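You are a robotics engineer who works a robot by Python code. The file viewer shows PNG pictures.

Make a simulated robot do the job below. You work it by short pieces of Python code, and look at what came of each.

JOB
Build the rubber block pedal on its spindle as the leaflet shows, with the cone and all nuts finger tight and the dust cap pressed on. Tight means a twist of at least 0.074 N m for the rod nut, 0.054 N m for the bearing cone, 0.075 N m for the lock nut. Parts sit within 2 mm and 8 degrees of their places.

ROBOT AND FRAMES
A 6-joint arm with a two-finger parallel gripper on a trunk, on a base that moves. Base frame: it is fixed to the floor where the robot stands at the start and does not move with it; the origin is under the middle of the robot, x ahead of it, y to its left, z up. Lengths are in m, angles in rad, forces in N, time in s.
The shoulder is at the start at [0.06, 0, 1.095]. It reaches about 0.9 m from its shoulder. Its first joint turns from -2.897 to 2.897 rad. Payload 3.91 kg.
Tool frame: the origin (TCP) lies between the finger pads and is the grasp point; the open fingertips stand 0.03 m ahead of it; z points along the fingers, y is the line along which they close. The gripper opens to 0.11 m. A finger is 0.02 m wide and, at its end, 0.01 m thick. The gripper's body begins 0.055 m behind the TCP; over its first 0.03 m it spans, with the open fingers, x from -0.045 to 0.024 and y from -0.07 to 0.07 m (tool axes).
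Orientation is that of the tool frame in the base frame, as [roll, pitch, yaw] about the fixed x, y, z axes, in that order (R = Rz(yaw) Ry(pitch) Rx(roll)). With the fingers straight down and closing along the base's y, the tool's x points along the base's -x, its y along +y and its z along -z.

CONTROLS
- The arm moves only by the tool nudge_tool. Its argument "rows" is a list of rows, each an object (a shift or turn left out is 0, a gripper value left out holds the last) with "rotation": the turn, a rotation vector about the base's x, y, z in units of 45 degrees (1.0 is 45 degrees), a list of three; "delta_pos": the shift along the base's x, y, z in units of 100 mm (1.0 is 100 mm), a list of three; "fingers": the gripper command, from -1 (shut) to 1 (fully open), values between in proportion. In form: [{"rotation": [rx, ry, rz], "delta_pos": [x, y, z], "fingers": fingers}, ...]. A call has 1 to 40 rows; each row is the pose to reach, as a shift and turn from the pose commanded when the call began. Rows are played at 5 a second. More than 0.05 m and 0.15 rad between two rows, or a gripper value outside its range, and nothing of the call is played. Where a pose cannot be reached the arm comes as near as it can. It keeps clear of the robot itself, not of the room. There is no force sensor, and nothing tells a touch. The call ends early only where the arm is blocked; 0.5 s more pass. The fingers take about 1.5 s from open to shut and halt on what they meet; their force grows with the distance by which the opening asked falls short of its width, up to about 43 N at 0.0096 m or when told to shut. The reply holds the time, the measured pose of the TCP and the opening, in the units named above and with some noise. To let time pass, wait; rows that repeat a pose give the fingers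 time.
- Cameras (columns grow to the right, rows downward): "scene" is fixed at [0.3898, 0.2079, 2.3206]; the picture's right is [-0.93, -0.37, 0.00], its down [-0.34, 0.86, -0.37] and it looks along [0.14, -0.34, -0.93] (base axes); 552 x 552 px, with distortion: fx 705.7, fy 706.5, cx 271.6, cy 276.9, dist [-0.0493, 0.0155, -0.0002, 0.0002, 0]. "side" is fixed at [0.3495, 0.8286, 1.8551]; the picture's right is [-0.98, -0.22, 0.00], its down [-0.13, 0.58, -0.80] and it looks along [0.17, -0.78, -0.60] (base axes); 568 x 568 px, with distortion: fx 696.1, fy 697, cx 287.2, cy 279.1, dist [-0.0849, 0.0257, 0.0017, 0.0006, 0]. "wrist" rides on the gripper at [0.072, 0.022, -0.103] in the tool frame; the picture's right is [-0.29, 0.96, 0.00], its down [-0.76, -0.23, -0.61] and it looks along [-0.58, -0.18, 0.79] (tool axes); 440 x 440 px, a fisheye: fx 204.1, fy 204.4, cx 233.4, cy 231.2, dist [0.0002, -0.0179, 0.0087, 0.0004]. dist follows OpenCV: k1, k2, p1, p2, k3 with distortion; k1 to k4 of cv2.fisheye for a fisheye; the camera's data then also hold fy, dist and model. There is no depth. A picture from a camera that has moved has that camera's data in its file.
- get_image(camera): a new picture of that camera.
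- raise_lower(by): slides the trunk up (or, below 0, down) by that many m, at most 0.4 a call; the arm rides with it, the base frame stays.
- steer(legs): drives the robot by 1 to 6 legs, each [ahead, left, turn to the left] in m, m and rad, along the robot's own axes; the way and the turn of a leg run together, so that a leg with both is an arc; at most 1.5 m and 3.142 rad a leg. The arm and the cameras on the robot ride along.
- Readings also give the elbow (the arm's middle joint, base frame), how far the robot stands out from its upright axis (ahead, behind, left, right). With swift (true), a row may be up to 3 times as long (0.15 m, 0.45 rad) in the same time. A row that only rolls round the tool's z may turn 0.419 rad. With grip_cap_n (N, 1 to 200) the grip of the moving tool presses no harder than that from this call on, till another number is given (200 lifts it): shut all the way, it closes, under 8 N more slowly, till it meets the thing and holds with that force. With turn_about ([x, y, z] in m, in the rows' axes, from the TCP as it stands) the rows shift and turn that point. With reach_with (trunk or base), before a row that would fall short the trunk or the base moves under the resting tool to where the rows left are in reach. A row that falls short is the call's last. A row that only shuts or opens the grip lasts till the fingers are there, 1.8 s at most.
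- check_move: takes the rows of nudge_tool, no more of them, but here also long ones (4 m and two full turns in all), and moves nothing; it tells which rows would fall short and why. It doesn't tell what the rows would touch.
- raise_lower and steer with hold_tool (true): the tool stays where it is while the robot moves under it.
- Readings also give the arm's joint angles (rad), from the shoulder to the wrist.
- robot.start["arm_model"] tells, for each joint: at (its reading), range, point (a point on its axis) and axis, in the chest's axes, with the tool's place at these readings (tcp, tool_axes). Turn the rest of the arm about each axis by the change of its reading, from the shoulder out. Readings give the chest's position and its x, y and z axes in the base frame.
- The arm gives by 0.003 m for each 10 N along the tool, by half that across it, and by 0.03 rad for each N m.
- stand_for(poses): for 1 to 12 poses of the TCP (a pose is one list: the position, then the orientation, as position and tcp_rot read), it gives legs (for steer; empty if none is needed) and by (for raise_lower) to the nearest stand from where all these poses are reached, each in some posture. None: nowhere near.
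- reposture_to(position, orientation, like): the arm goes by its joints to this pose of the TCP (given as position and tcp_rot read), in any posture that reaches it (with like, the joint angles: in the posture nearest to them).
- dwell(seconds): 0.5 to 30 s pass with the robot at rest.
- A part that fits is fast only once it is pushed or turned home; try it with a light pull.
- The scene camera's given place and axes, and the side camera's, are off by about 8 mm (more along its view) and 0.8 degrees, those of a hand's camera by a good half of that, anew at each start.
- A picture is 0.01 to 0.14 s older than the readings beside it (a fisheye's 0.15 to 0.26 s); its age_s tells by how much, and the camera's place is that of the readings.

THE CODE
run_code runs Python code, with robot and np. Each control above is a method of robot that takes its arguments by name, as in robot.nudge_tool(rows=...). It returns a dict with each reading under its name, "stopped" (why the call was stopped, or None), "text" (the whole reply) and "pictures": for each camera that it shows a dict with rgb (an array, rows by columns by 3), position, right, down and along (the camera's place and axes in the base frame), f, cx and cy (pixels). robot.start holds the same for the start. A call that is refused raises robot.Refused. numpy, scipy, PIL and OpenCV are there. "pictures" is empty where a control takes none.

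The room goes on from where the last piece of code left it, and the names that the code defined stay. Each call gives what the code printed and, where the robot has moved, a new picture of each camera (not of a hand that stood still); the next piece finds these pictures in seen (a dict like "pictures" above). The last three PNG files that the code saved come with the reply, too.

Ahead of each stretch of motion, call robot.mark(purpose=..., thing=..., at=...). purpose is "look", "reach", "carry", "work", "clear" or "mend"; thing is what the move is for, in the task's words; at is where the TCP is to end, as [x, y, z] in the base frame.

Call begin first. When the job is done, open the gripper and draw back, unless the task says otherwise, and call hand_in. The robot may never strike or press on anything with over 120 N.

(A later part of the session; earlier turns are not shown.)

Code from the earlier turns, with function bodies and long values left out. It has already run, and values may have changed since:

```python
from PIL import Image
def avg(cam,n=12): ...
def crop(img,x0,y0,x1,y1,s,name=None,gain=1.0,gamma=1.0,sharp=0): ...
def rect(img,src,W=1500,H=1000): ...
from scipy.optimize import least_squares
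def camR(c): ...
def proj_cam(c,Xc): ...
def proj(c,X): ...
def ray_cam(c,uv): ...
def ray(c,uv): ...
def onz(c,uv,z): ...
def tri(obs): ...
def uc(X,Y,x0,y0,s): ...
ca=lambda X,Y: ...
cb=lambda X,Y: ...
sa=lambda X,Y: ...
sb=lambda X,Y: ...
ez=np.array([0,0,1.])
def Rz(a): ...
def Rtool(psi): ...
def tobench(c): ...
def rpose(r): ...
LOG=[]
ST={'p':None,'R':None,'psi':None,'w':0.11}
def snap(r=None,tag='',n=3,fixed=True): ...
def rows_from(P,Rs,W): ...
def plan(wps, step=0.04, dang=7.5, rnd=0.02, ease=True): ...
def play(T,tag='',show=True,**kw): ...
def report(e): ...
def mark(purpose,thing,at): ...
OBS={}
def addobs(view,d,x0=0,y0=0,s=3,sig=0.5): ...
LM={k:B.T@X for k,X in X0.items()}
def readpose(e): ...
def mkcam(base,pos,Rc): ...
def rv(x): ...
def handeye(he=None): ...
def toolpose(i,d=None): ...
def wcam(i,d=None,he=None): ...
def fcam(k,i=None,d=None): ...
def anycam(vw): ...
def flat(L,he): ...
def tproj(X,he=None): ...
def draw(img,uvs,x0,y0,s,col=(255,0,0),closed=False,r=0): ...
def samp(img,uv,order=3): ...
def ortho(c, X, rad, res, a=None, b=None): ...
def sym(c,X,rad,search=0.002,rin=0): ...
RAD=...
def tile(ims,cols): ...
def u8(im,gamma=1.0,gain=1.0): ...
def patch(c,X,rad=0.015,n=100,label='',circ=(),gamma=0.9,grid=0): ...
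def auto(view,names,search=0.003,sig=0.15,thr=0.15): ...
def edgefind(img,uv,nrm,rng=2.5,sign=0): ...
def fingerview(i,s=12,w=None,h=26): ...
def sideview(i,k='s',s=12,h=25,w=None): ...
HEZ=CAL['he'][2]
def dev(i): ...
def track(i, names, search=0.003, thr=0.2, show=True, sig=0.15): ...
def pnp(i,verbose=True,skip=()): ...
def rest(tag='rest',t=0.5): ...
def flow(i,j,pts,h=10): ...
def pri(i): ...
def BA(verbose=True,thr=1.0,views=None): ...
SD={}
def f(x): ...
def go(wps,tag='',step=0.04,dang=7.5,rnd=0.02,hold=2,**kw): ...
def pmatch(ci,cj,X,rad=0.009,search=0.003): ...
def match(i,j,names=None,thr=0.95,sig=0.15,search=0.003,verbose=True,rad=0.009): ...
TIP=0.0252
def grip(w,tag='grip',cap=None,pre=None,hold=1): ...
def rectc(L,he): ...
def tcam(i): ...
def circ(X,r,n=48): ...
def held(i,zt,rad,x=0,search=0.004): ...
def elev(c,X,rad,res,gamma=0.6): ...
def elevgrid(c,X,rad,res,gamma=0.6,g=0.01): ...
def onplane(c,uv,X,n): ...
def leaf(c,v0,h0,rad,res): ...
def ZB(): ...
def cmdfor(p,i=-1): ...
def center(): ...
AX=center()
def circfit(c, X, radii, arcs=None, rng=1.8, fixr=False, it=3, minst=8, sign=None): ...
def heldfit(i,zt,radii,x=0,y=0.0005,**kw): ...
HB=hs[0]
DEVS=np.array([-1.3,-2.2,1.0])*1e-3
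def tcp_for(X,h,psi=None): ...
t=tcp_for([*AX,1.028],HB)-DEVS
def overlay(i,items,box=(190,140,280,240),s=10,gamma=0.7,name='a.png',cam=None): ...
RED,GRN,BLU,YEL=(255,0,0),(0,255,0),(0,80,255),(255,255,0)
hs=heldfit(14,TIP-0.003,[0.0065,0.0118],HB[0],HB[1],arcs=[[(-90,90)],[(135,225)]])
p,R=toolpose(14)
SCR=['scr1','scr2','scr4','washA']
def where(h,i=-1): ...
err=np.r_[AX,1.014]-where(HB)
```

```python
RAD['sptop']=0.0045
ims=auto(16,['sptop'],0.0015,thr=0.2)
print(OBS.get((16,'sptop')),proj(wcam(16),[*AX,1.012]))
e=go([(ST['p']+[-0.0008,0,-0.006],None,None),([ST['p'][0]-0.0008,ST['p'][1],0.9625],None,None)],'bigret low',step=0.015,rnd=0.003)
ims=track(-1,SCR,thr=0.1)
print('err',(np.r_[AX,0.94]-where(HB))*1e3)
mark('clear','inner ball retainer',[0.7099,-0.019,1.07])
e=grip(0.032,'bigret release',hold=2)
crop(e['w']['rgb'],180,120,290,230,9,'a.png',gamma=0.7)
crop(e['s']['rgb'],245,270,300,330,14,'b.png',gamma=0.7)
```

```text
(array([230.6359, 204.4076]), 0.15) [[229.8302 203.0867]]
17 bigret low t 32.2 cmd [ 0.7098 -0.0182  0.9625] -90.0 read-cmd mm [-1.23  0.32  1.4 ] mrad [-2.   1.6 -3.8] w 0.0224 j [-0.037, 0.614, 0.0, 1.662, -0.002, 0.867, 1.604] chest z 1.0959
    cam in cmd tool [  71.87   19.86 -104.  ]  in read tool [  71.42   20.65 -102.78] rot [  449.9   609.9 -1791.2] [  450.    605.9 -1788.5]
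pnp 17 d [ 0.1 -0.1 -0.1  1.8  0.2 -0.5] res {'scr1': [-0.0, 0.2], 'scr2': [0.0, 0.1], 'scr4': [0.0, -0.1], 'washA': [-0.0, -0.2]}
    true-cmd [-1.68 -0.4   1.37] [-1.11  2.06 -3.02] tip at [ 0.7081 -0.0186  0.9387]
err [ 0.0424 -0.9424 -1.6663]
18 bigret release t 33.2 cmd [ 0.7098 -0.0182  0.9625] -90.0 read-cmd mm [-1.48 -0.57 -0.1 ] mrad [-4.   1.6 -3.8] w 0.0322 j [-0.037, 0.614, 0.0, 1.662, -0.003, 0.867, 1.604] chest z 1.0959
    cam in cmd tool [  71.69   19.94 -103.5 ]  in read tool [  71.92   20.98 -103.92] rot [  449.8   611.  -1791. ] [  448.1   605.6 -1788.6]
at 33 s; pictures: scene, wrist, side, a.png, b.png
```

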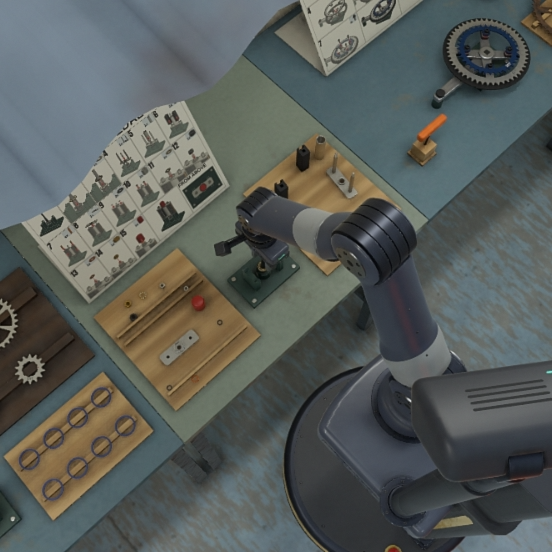

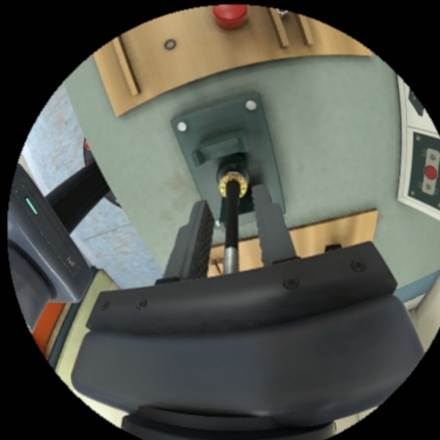

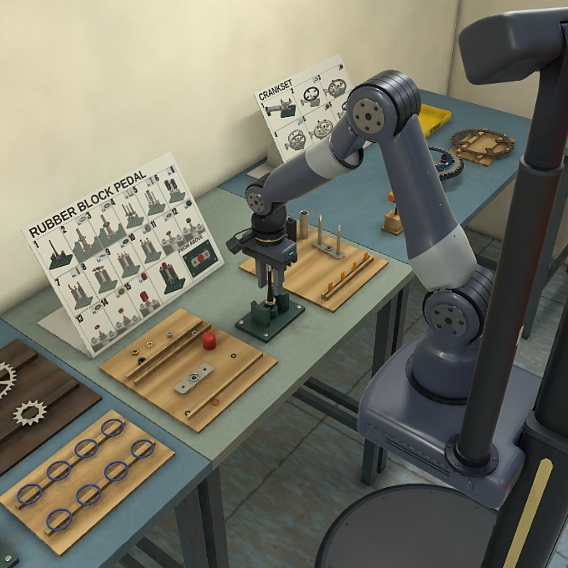

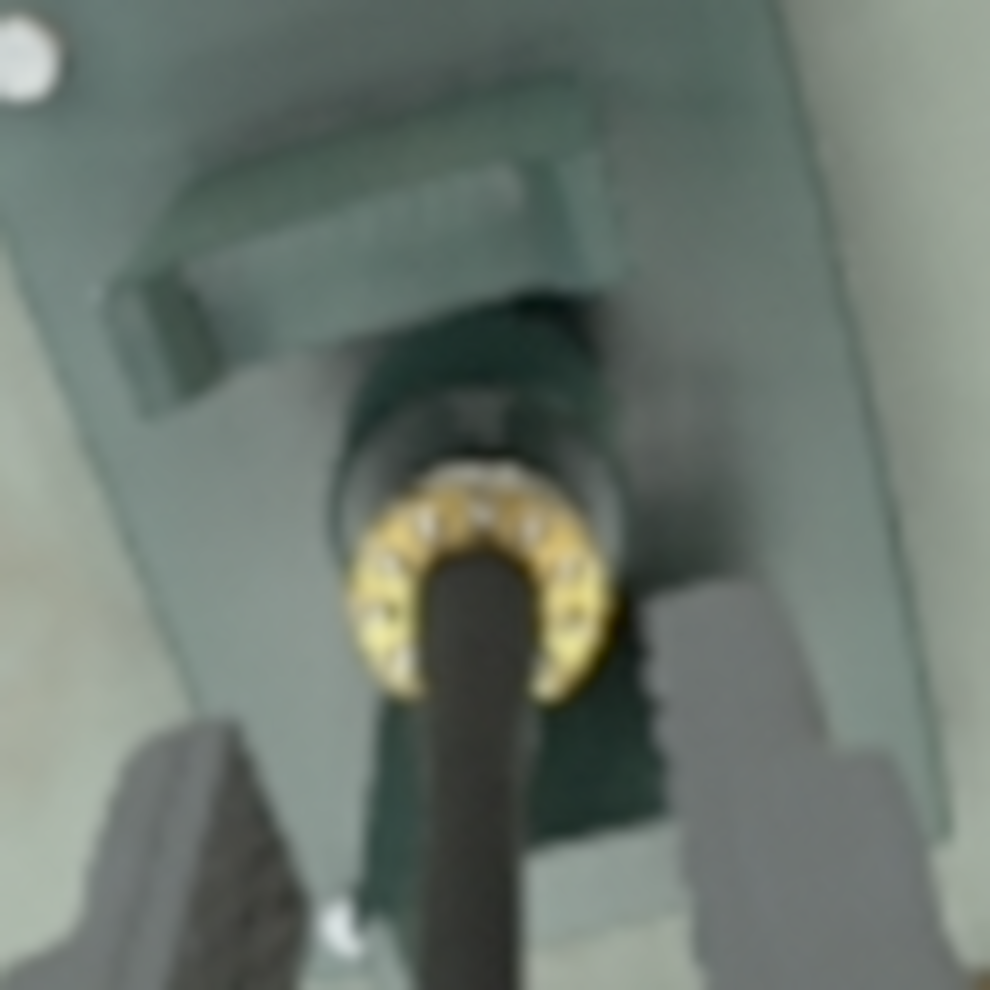

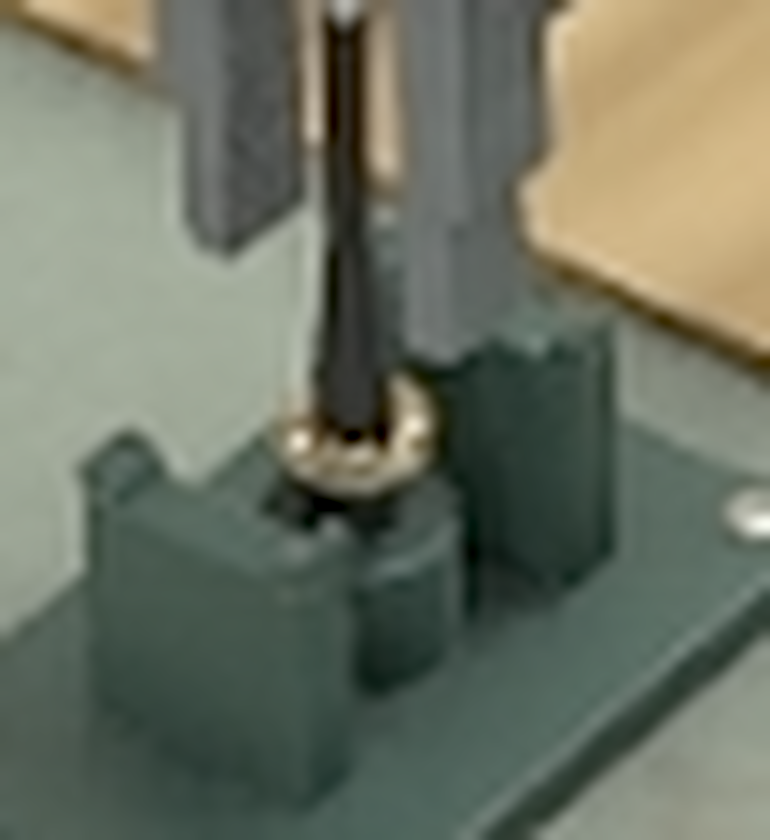

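```python
ims=track(18,SCR,thr=0.1)
mark('reach','inner plate with rods',[0.7505,-0.3044,0.94])
e=go([([0.7098,-0.0182,1.075],None,None),([0.74,-0.215,1.035],-94,0.084)],'to rods',rnd=0.025)
crop(e['w']['rgb'],60,10,400,290,4,'a.png',gamma=0.8)
```

```text
pnp 18 d [ 0.   0.   0.6  1.9  0.  -1.1] res {'scr1': [-0.1, 0.2], 'scr2': [0.1, 0.0], 'washA': [-0.1, -0.3]}
    true-cmd [-1.86 -0.87  1.06] [-2.27  2.21 -3.74] tip at [ 0.7079 -0.0191  0.9384]
19 to rods t 36.8 cmd [ 0.74  -0.215  1.035] -94.0 read-cmd mm [-1.98 -1.96  0.4 ] mrad [ 2.1  1.4 -0.9] w 0.0839 j [0.384, 0.641, 0.0, 1.346, 0.002, 1.157, 1.25] chest z 1.0947
    cam in cmd tool [  69.64   20.43 -103.7 ]  in read tool [  71.97   22.04 -103.19] rot [  447.7   607.8 -1791. ] [  450.8   607.5 -1790.4]
at 37 s; pictures: scene, wrist, side, a.png
```

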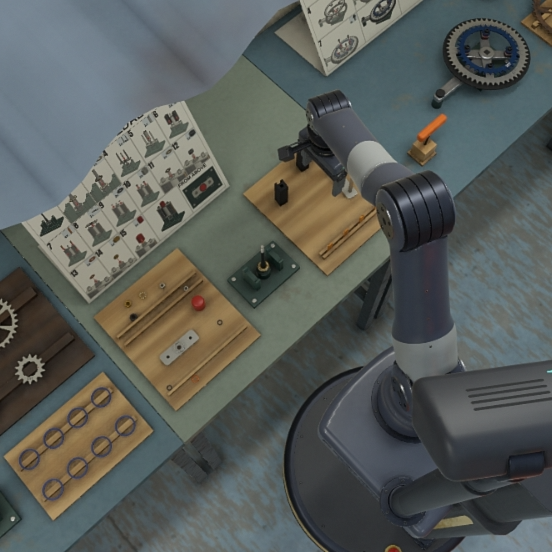

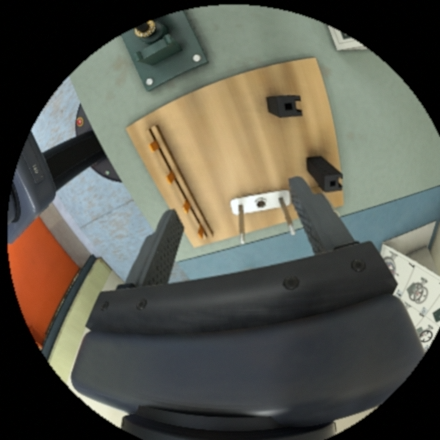

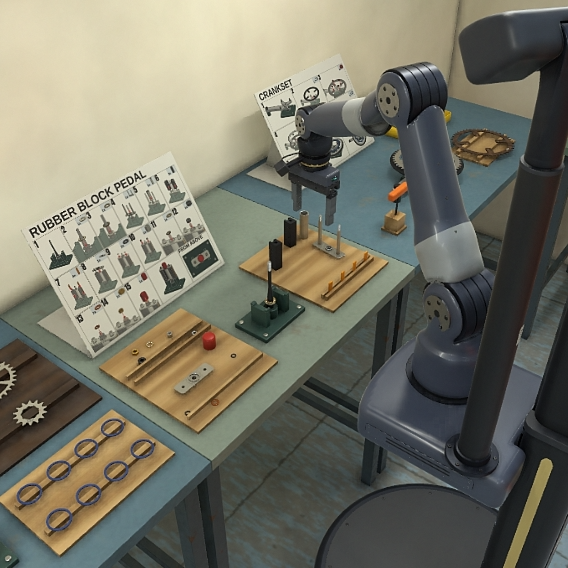

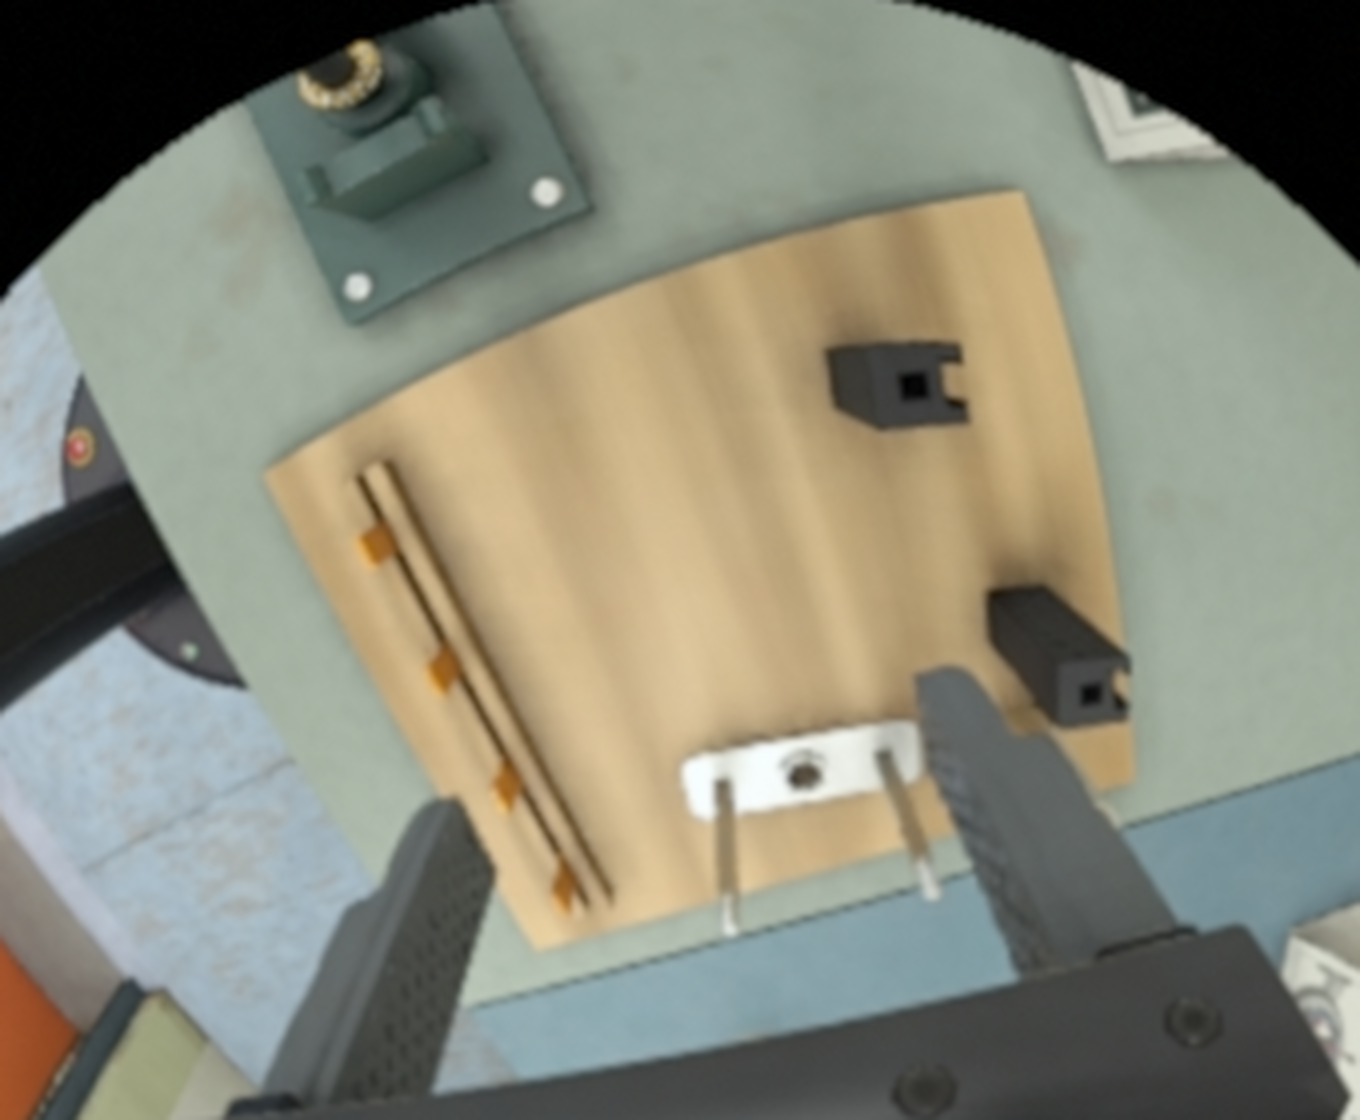

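```python
addobs(19,dict(scr3=(357,286),scr4=(546,191),b2c2=(263,470),b2c1=(1025,190),b2c3=(539,950),blk1=(914,385),blk2=(1091,694),rod1=(932,893),rod2=(730,929),ipc=(804,776),ref1=(371,552)),60,10,4,0.4)
OBS.pop((19,'ref1'))
pnp(19)
RAD.update(blk1=0.006,blk2=0.006,ipc=0.007,barrel=0.012,rod1=0.004,rod2=0.004)
ims=auto(19,['scr3','scr4','blk1','blk2'],0.002,thr=0.1)
BA()
for k in ['rod1','rod2','ipc','blk1','blk2','barrel','sptop']:print(k,LM[k],SD[k]*1e3)
m=(LM['rod1']+LM['rod2'])/2;d=LM['rod1']-LM['rod2'];ang=np.degrees(np.arctan2(d[1],d[0]));print(m,ang,np.linalg.norm(d))
e=go([([m[0]+0.0013,m[1]+0.0022,1.015],-90+ang,None),([m[0]+0.0013,m[1]+0.0022,0.992],None,None)],'rods hover',step=0.03)
crop(e['w']['rgb'],60,10,400,290,4,'a.png',gamma=0.8)
```

```text
pnp 19 d [0.1 0.2 0.1 1.5 0.2 1.5] res {'scr3': [-0.5, -0.1], 'scr4': [-0.1, -0.1], 'b2c2': [0.1, 0.2], 'b2c1': [-0.8, 0.1], 'b2c3': [-0.7, -0.4], 'blk1': [-0.0, -0.1], 'blk2': [0.5, 0.6], 'rod1': [-0.3, 0.0], 'rod2': [0.6, -0.4], 'ipc': [1.4, 0.0]}
    true-cmd [-1.77 -2.08  0.75] [1.95 1.93 0.71] tip at [ 0.7382 -0.217   1.0105]
cost 144.8 he [-3.23  2.04 -1.91  2.44  3.98  9.15] sd [0.85 0.76 0.01 1.3  1.58 1.09]
1 rms 0.42 [ 1.  -0.4 -0.5 -0.3 -0.5  0.3] [('nutA', [-0.4, 1.7])]
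16 rms 0.08 [ 0.1  0.4  0.  -0.1 -0.   0.3] []
17 rms 0.05 [-0.  -0.1 -0.1  0.2  0.1 -0.3] []
18 rms 0.1 [-0.   0.   0.3  0.7  0.  -0.4] []
19 rms 0.15 [-0.1  0.2  0.3  0.9  0.5  0.3] []
rod1 [ 0.7795 -0.3085  0.955 ] [0.9367 1.4104 1.4222]
rod2 [ 0.7187 -0.3013  0.9541] [0.8532 1.1357 1.0425]
ipc [ 0.7492 -0.3053  0.8737] [0.9446 1.2869 1.5226]
blk1 [ 0.8121 -0.1723  0.9356] [0.7687 0.8553 0.8921]
blk2 [ 0.8424 -0.2699  0.9353] [1.1241 1.4541 1.9711]
barrel [ 0.8365 -0.3196  0.9353] [1.5604 1.8701 2.1753]
sptop [ 0.7088 -0.0204  1.0114] [0.7137 0.8686 0.8021]
[ 0.7491 -0.3049  0.9545] -6.806092959708564 0.06120568672250898
20 rods hover t 38.4 cmd [ 0.7504 -0.3027  0.992 ] -96.8 read-cmd mm [-0.44 -1.14  1.7 ] mrad [2.2 1.3 1. ] w 0.0839 j [0.525, 0.813, 0.0, 1.187, 0.002, 1.141, 1.155] chest z 1.0947
    cam in cmd tool [  71.26   20.97 -104.4 ]  in read tool [  72.63   21.19 -102.59] rot [  446.6   606.6 -1788.8] [  449.3   606.9 -1790.2]
at 38 s; pictures: scene, wrist, side, a.png
```

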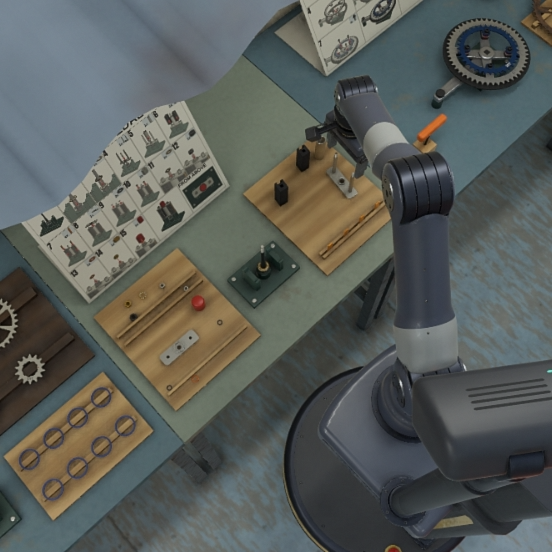

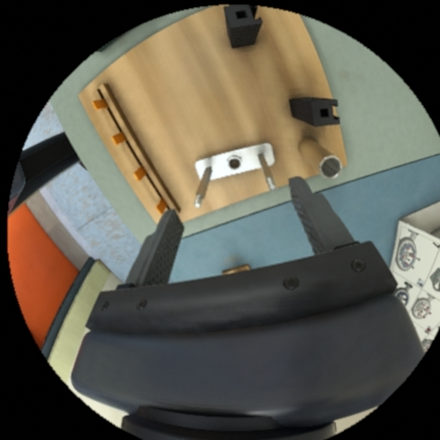

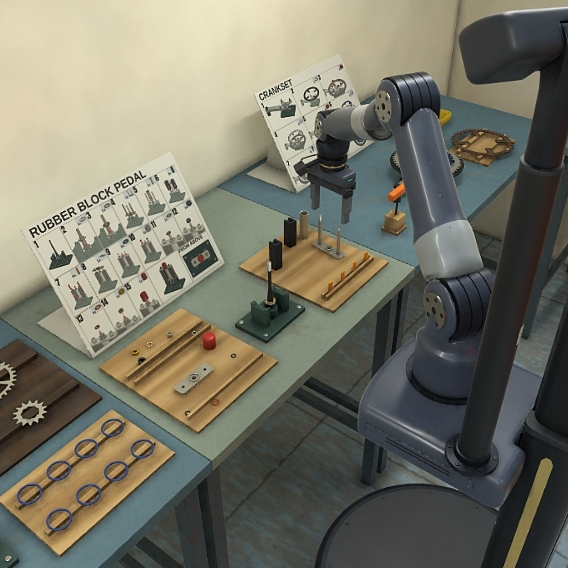

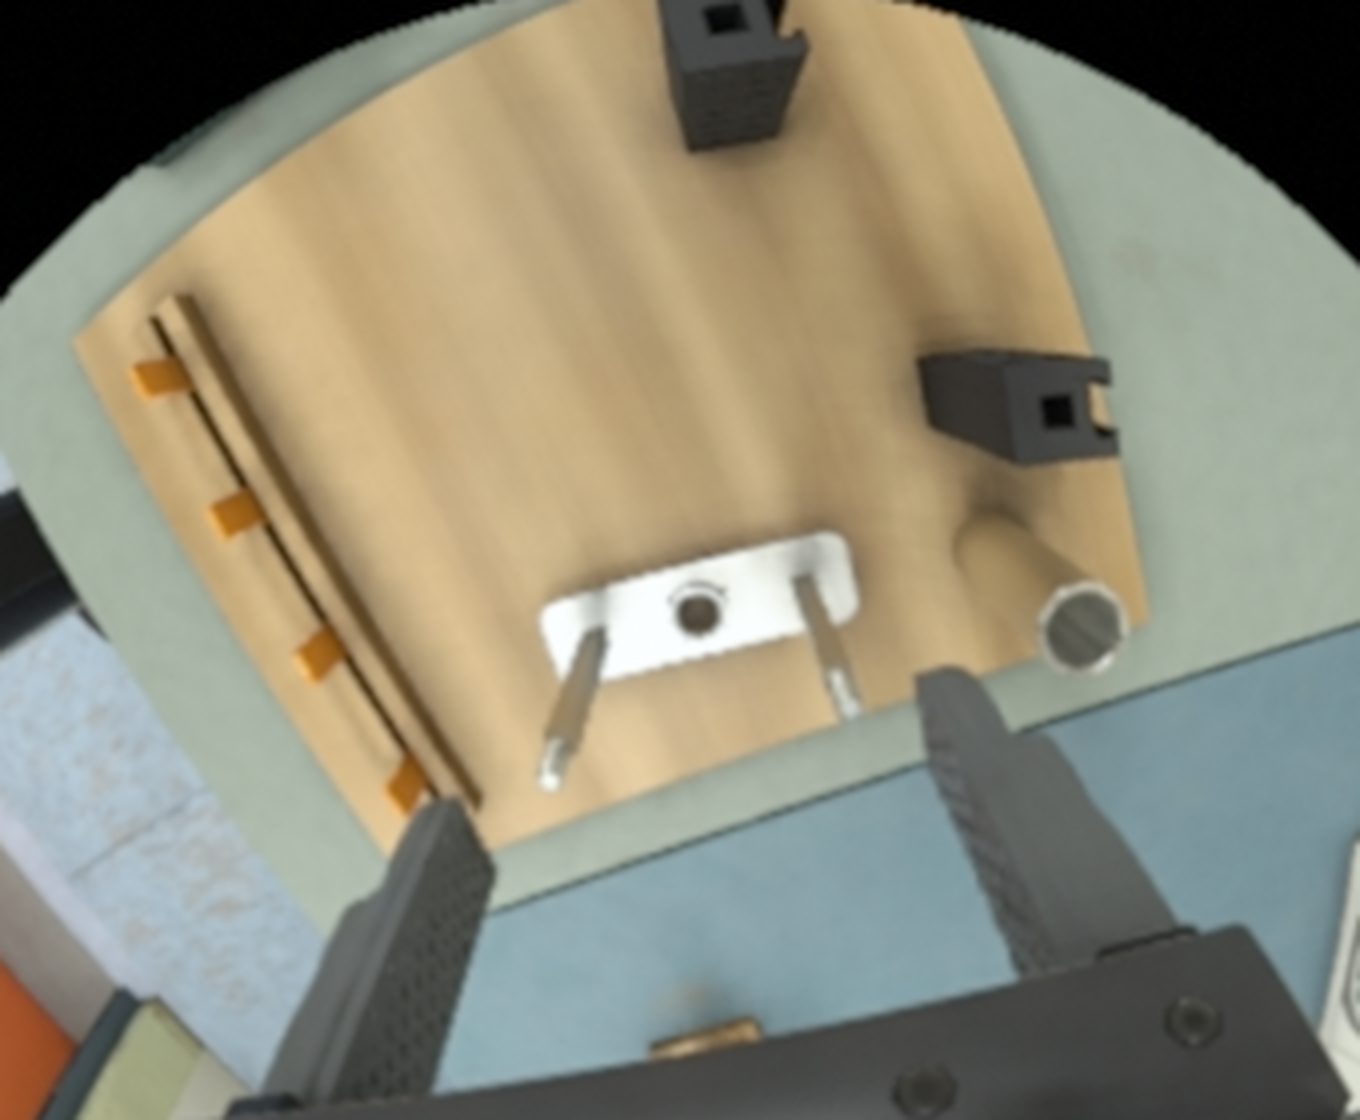

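```python
addobs(20,dict(b2c2=(73,343),blk1=(726,18),blk2=(1057,411),rod1=(848,708),rod2=(549,777),ipc=(697,616),barrel=(1082,627)),60,10,4,0.4)
pnp(20)
ims=auto(20,['blk2','ipc','barrel'],0.002,thr=0.2)
# spindle tip lies on the fixture's axis
def spc(L,he): return (L['sptop'][:2]-(L['scr1']+L['scr2']+L['scr3']+L['scr4'])[:2]/4)/0.0002
EXTRA=[flat,lambda L,he:(he[2]-HEZ)/1e-5,rectc,spc]
BA()
print(dev(20),center(),ZB())
for k in ['rod1','rod2','ipc','blk1','blk2','barrel','sptop']:print(k,LM[k],SD[k]*1e3)
c=wcam(20)
Image.fromarray(tile([patch(c,LM['ipc'],0.05,300,'ipc',grid=0.001),patch(wcam(19),LM['ipc'],0.05,300,'ipc',grid=0.001),patch(c,LM['blk2'],0.02,200,'blk2',grid=0.001,gamma=0.6),patch(wcam(19),LM['blk1'],0.02,200,'blk1',grid=0.001,gamma=0.6)],2)).save('a.png')
Image.fromarray(np.hstack([elevgrid(cc,[*LM[k][:2],0.915],(0.015,0.06),0.00013,gamma=0.9) for k in('rod1','rod2') for cc in (fcam('s'),wcam(19),wcam(20))])).save('b.png')
Image.fromarray(np.hstack([patch(c,LM['barrel'],0.02,200,'barrel',grid=0.001),crop(c['rgb'],185,150,235,212,401/62)[:401]])).save('c.png')
```

```text
pnp 20 d [-1.4  0.4 -0.2  0.5 -0.6 -0. ] res {'b2c2': [0.1, -1.2], 'blk1': [-0.6, 0.0], 'blk2': [-0.4, -0.1], 'rod1': [-0.6, -0.6], 'rod2': [0.5, 0.7], 'ipc': [0.3, -0.3], 'barrel': [0.2, 1.2]}
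    true-cmd [-2.15 -0.72  1.38] [1.74 1.33 1.24] tip at [ 0.7482 -0.3034  0.9682]
cost 162.4 he [-2.73  1.69 -1.91  2.96  2.01  9.6 ] sd [0.82 0.74 0.01 1.22 1.32 0.99]
1 rms 0.43 [ 1.  -0.3 -0.5 -0.9 -0.2  0.3] [('nutA', [-0.4, 1.7])]
17 rms 0.06 [ 0.1 -0.2 -0.2  0.2 -0.1 -0.3] []
18 rms 0.1 [ 0.1 -0.   0.3  0.7 -0.1 -0.5] []
19 rms 0.2 [0.4 0.1 0.6 0.8 0.2 0.6] []
20 rms 0.28 [-0.7  0.2 -0.2  0.1  0.2 -0.2] []
(array([-1.5004, -0.8964,  1.4561]), array([1.4241, 2.0507, 1.0692])) [ 0.7088 -0.0191] 0.8619683970635016
rod1 [ 0.7804 -0.309   0.9547] [0.7888 1.0924 1.1574]
rod2 [ 0.7194 -0.3005  0.9547] [0.7836 0.9166 0.7954]
ipc [ 0.7497 -0.3052  0.874 ] [0.7658 0.9024 1.1124]
blk1 [ 0.8127 -0.1722  0.9354] [0.7377 0.8007 0.6643]
blk2 [ 0.8432 -0.2698  0.9353] [0.8359 0.9136 0.9444]
barrel [ 0.8369 -0.3189  0.9357] [1.0395 1.3258 1.9   ]
sptop [ 0.7088 -0.0192  1.0127] [0.6748 0.7195 0.5348]
at 38 s; pictures: a.png, b.png, c.png
```

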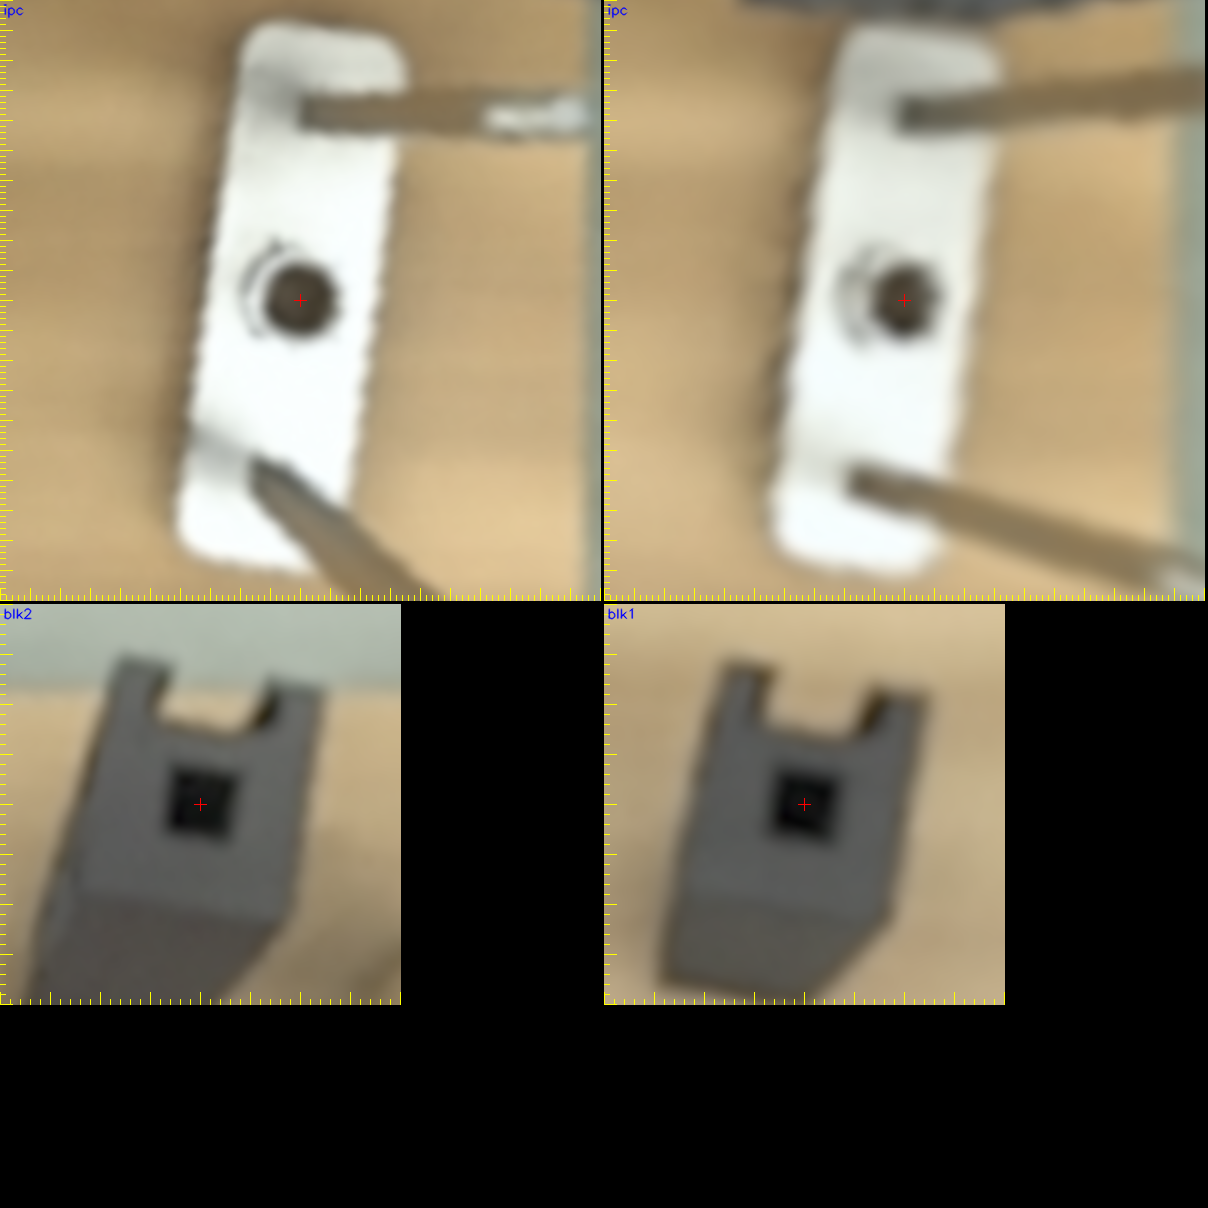

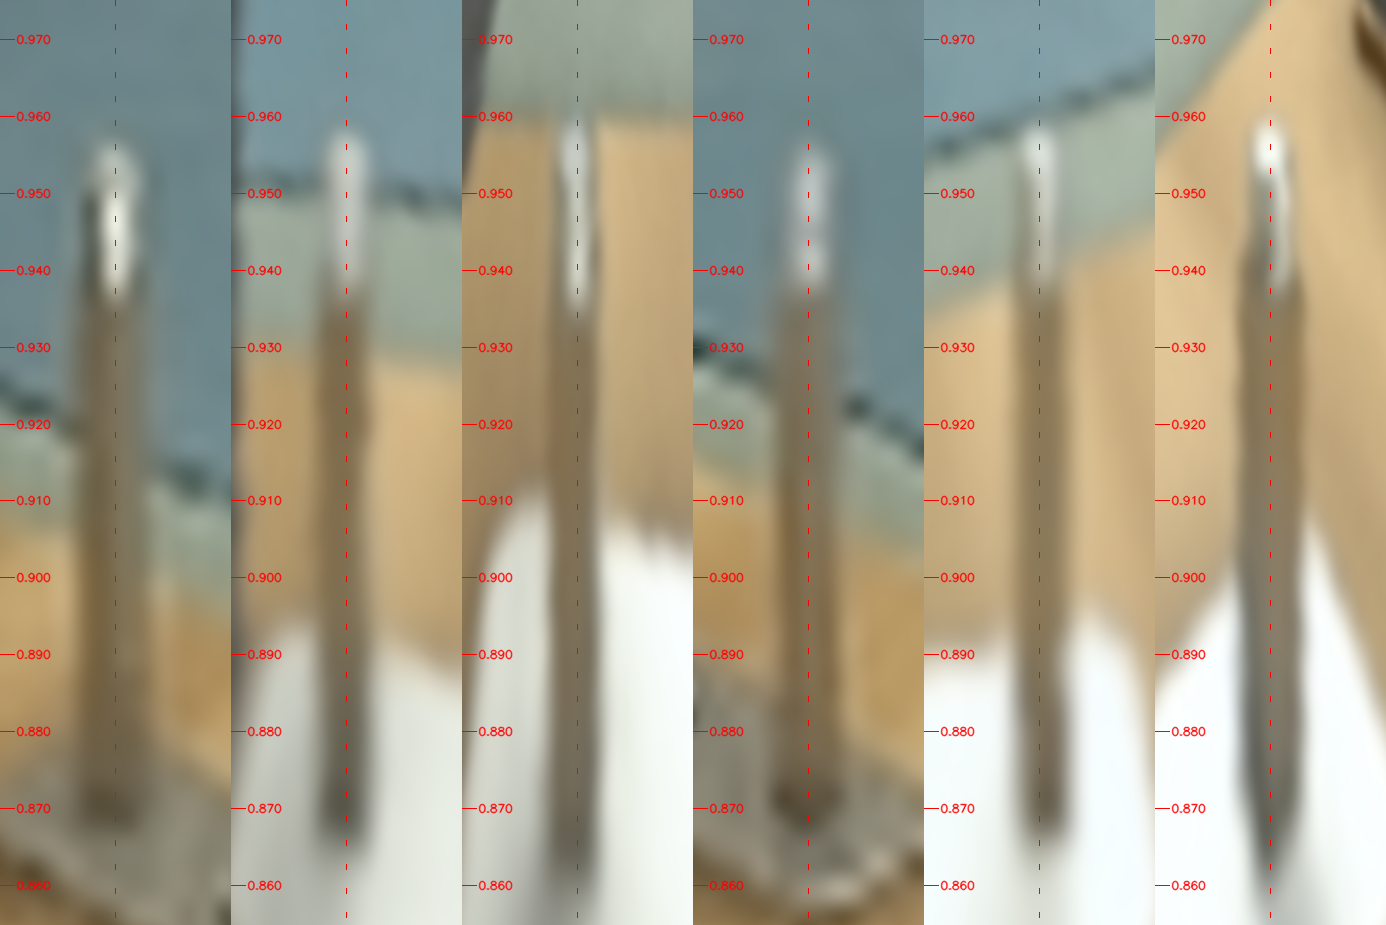

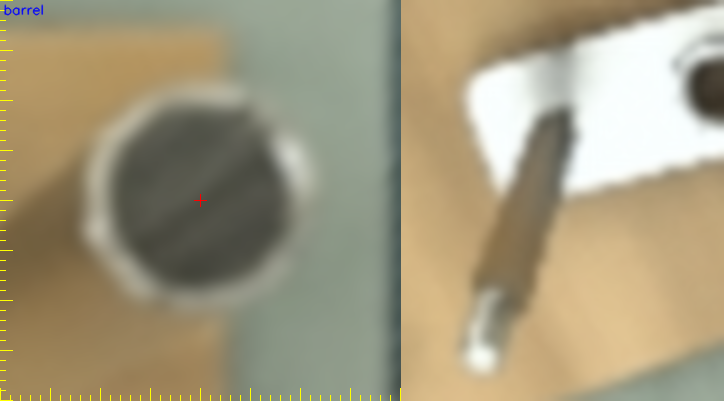

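```python
m=(LM['rod1']+LM['rod2'])/2
t=np.array([m[0]+0.0014-0.0005,m[1]+0.0009,0.9365])
e=go([(t,-97.95,0.080)],'rods down',step=0.02)
match(20,21,thr=0.85,rad=0.007)
print(toolpose(21)[0],m)
crop(e['w']['rgb'],60,10,400,290,4,'a.png',gamma=0.8)
```

```text
21 rods down t 39.9 cmd [ 0.7508 -0.3039  0.9365] -98.0 read-cmd mm [-0.64 -1.42 -0.2 ] mrad [1.6 4.4 3. ] w 0.0808 j [0.527, 0.902, 0.0, 1.218, 0.0, 1.025, 1.171] chest z 1.0947
    cam in cmd tool [  70.24   20.6  -102.3 ]  in read tool [  71.77   20.78 -102.52] rot [  445.6   610.1 -1785.2] [  449.    607.8 -1789.6]
pnp 21 d [-0.8  1.3  0.4 -0.1 -1.2  0.7] res {'blk2': [-0.2, -0.1], 'ipc': [-0.1, -0.1], 'barrel': [0.2, 0.2]}
    true-cmd [-1.99 -0.48  0.13] [0.55 4.26 4.09] tip at [ 0.7487 -0.3043  0.9114]
    low {'rod1': 0.0, 'rod2': 0.18}
[ 0.7488 -0.3044  0.9366] [ 0.7499 -0.3048  0.9547]
at 40 s; pictures: scene, wrist, side, a.png
```

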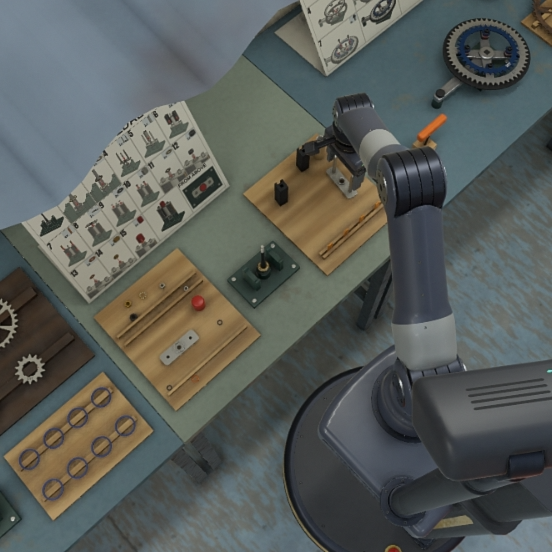

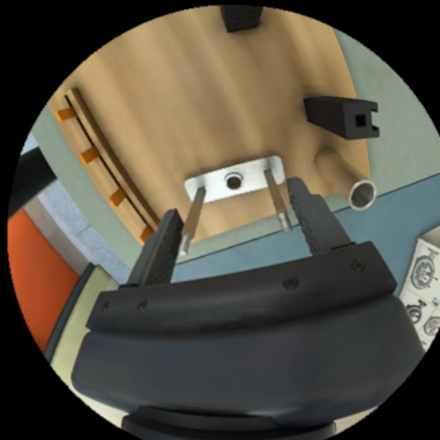

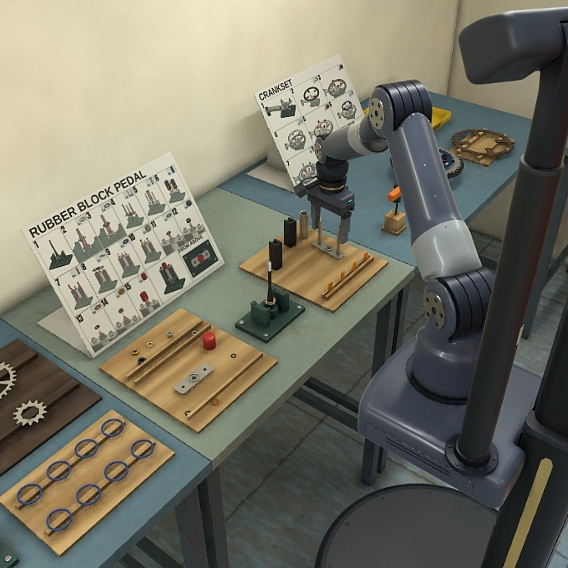

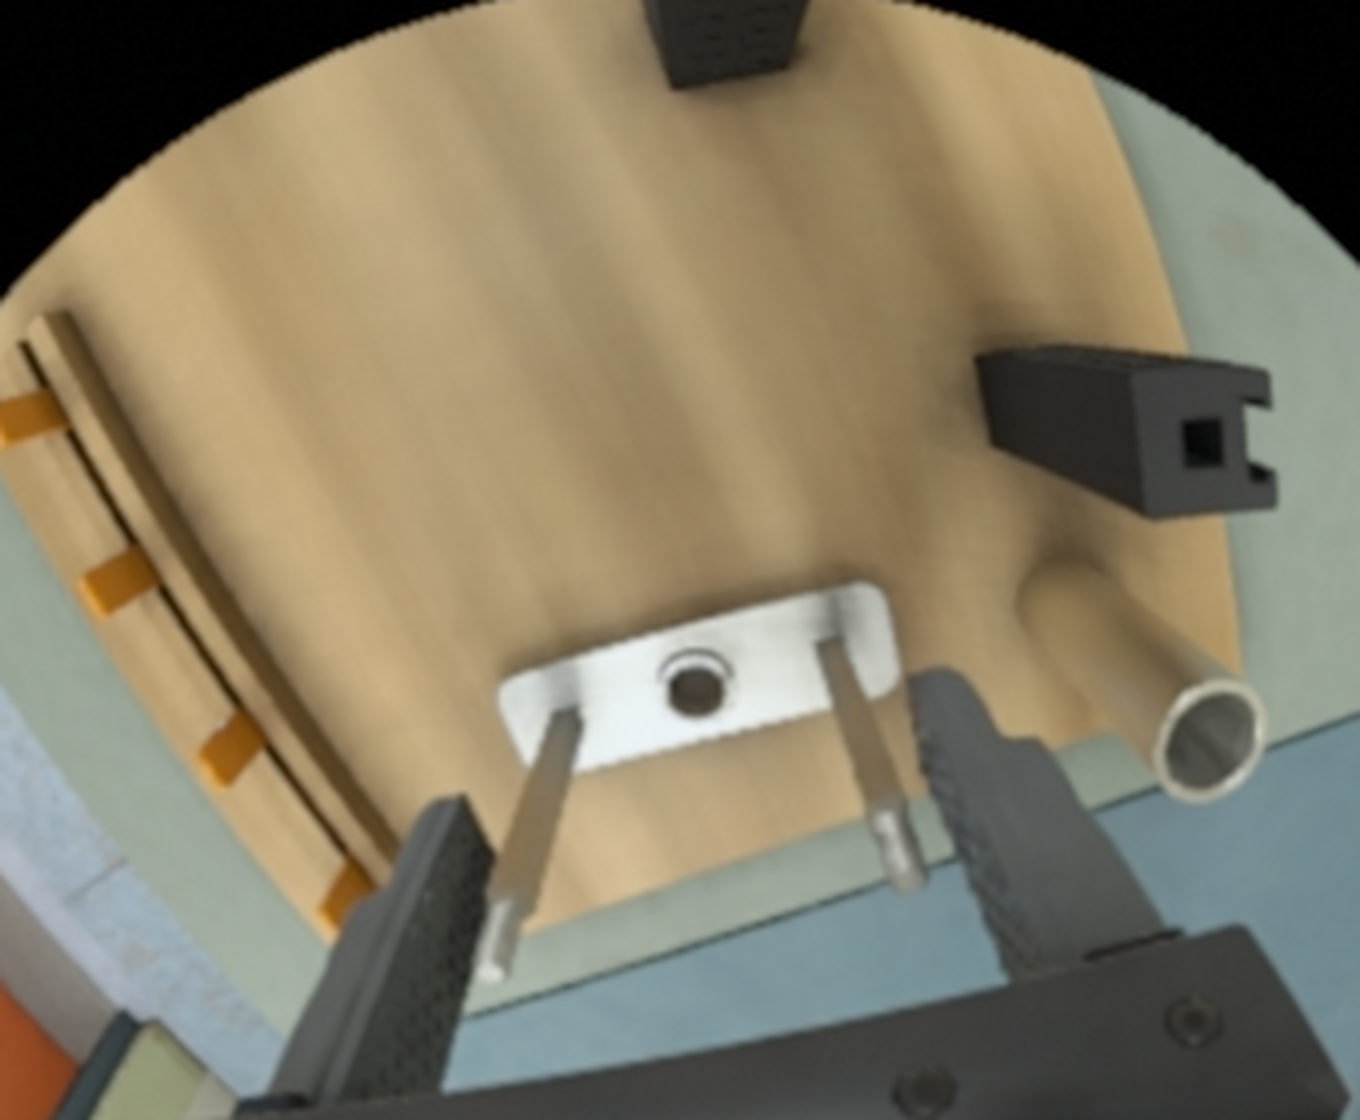

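```python
addobs(21,dict(rod1=(906,876),rod2=(491,969)),60,10,4,0.3)
e=grip(0.0,'rods grip',cap=25,hold=2)
match(21,22,['blk2','barrel'],thr=0.85,rad=0.009)
crop(e['w']['rgb'],160,130,320,280,8,'a.png',gamma=1.0)
```

```text
22 rods grip t 41.3 cmd [ 0.7508 -0.3039  0.9365] -98.0 read-cmd mm [-0.32 -1.16 -0.6 ] mrad [-2.5  4.  -4. ] w 0.0683 j [0.525, 0.902, 0.0, 1.222, -0.002, 1.019, 1.18] chest z 1.0947
    cam in cmd tool [  70.57   20.38 -102.2 ]  in read tool [  71.54   19.88 -103.09] rot [  447.7   611.  -1793.3] [  448.3   604.5 -1791.2]
pnp 22 d [-0.6  0.8  0.4 -1.3 -0.4  2.3] res {'blk2': [-0.1, -0.1], 'barrel': [0.1, 0.1]}
    true-cmd [-1.88 -0.67 -0.06] [-3.73  3.36 -1.62] tip at [ 0.7488 -0.3046  0.9112]
    low {}
at 41 s; pictures: scene, wrist, side, a.png
```

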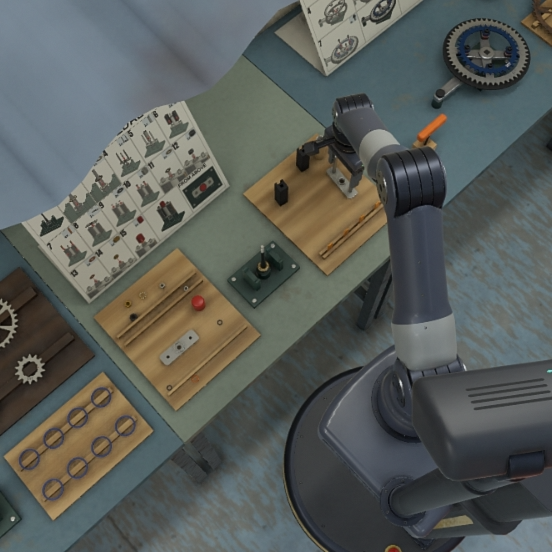

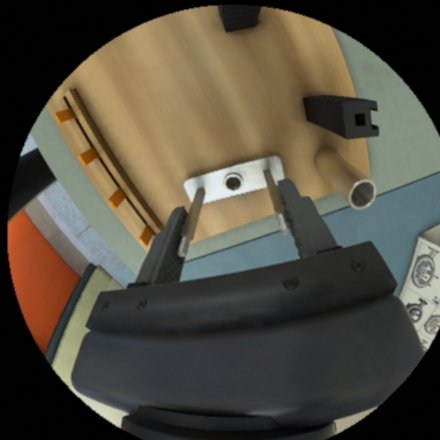

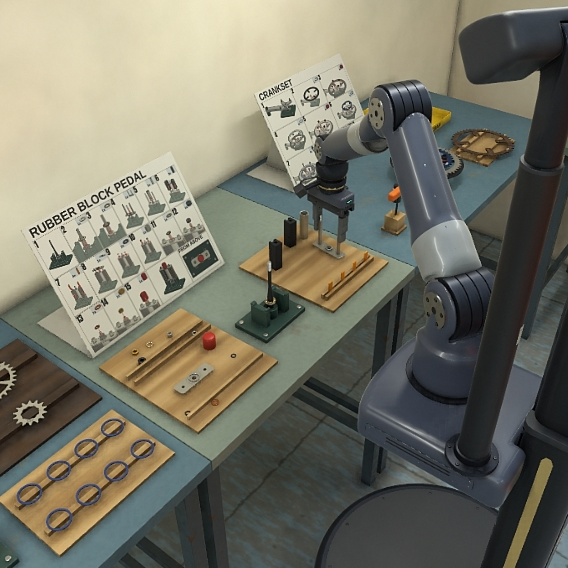

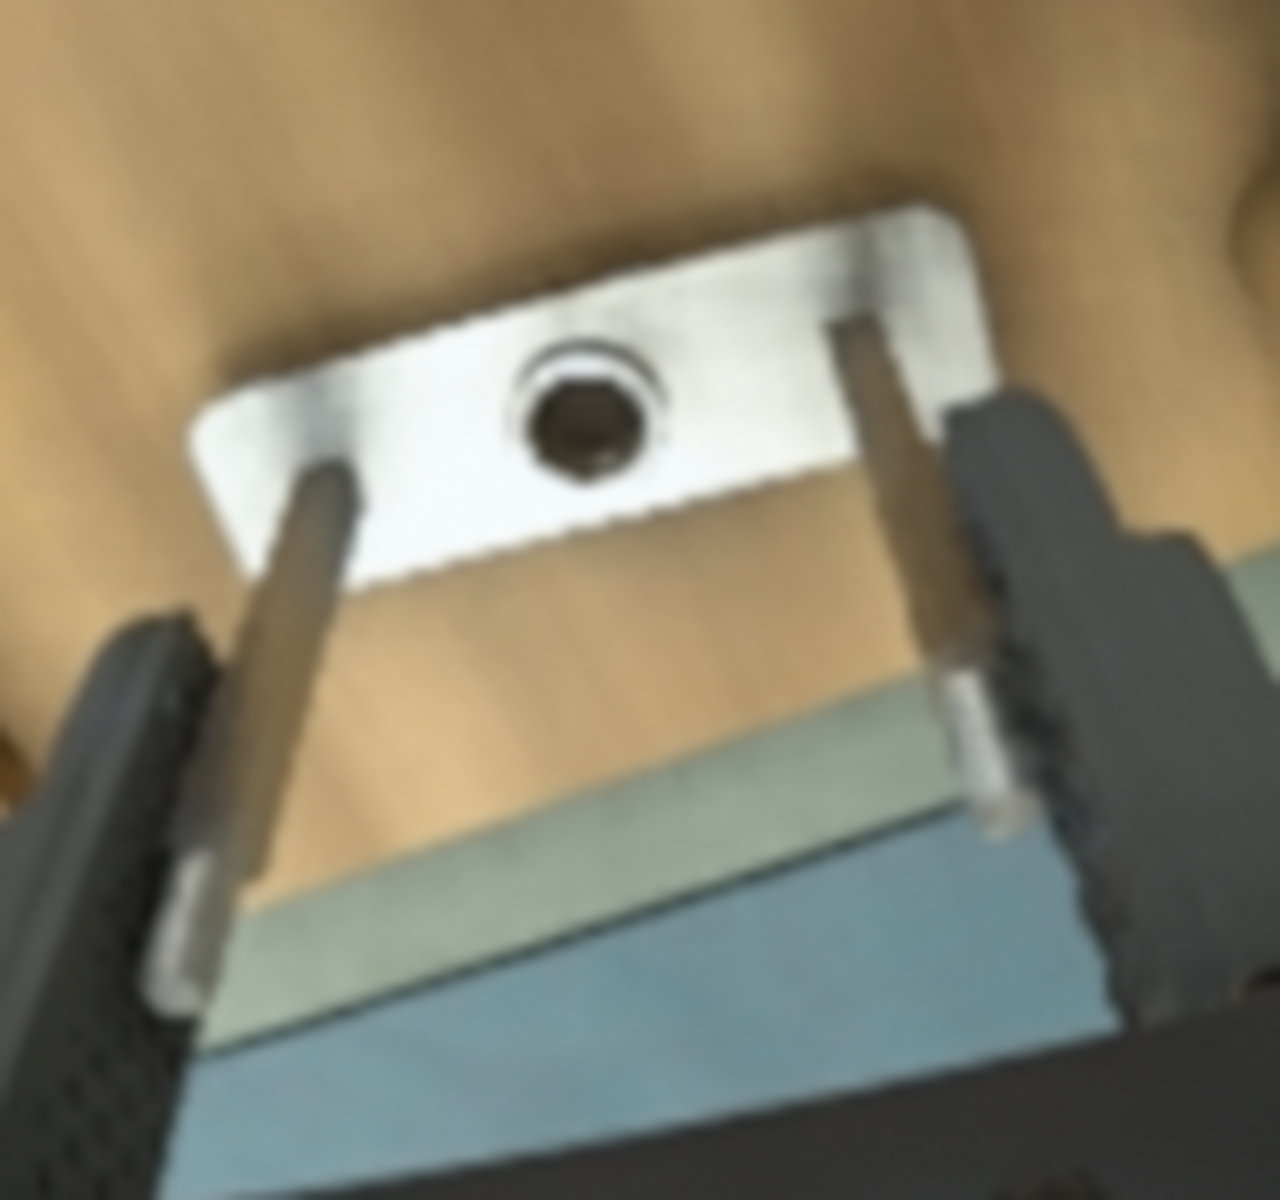

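```python
ZP=toolpose(22)[0][2]-LM['ipc'][2];print(ZP)
hs=heldfit(22,ZP,[0.0064]);print(hs[:3]);HP=hs[0]
d=(LM['scr1']+LM['scr2']-LM['scr3']-LM['scr4']);FANG=np.degrees(np.arctan2(d[1],d[0]))-90;print(FANG)
AX=center()
DEVS=np.array([-1.4,-1.2,1.2])*1e-3
mark('carry','inner plate with rods',[0.7088,-0.019,0.985])
t=tcp_for([*AX,1.012+0.012+0.014],HP,FANG)-DEVS;print(t)
e=go([(ST['p']+[0,0,0.11],None,None),([t[0],t[1]-0.02,t[2]+0.025],FANG,None),(t,FANG,None)],'plate over spindle',rnd=0.03)
ims=track(-1,['scr1','scr2','scr3','scr4'],thr=0.1)
hs=heldfit(-1,ZP,[0.0064],HP[0],HP[1]);print(hs[:3])
print('err',(np.r_[AX,1.025]-where(hs[0]))*1e3)
_=overlay(-1,[('w',circ(LM['sptop'],0.0038),RED),('t',circ(hs[0],hs[1][0]),BLU)],box=(160,110,320,270),s=8,gamma=0.9)
```

```text
0.06240508176437565
(array([-0.0012,  0.0006,  0.0624]), array([0.0065]), np.float64(0.07012362112673778))
-0.3406027555301421
[ 0.709  -0.0184  1.0992]
23 plate over spindle t 46.4 cmd [ 0.709  -0.0184  1.0992] -0.3 read-cmd mm [-1.62 -0.14 -0.11] mrad [-0.6  0.  -6.6] w 0.0683 j [-0.04, 0.394, 0.0, 1.508, -0.002, 1.237, 0.044] chest z 1.0947
    cam in cmd tool [  73.23   21.76 -101.39]  in read tool [  71.75   21.38 -101.51] rot [  448.6   609.4 -1793.9] [  450.5   606.8 -1787.9]
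pnp 23 d [-0.5  0.1  0.3  0.2  2.1  0.1] res {'scr2': [0.2, -0.1], 'scr3': [-0.2, 0.0]}
    true-cmd [-1.7  -0.23 -0.38] [-0.85  0.79 -5.1 ] tip at [ 0.7073 -0.0187  1.0736]
(array([-0.0007,  0.0007,  0.0624]), array([0.0068]), np.float64(0.16395997060956016))
err [  0.8341  -1.0528 -11.4174]
at 46 s; pictures: scene, wrist, side, a.png
```

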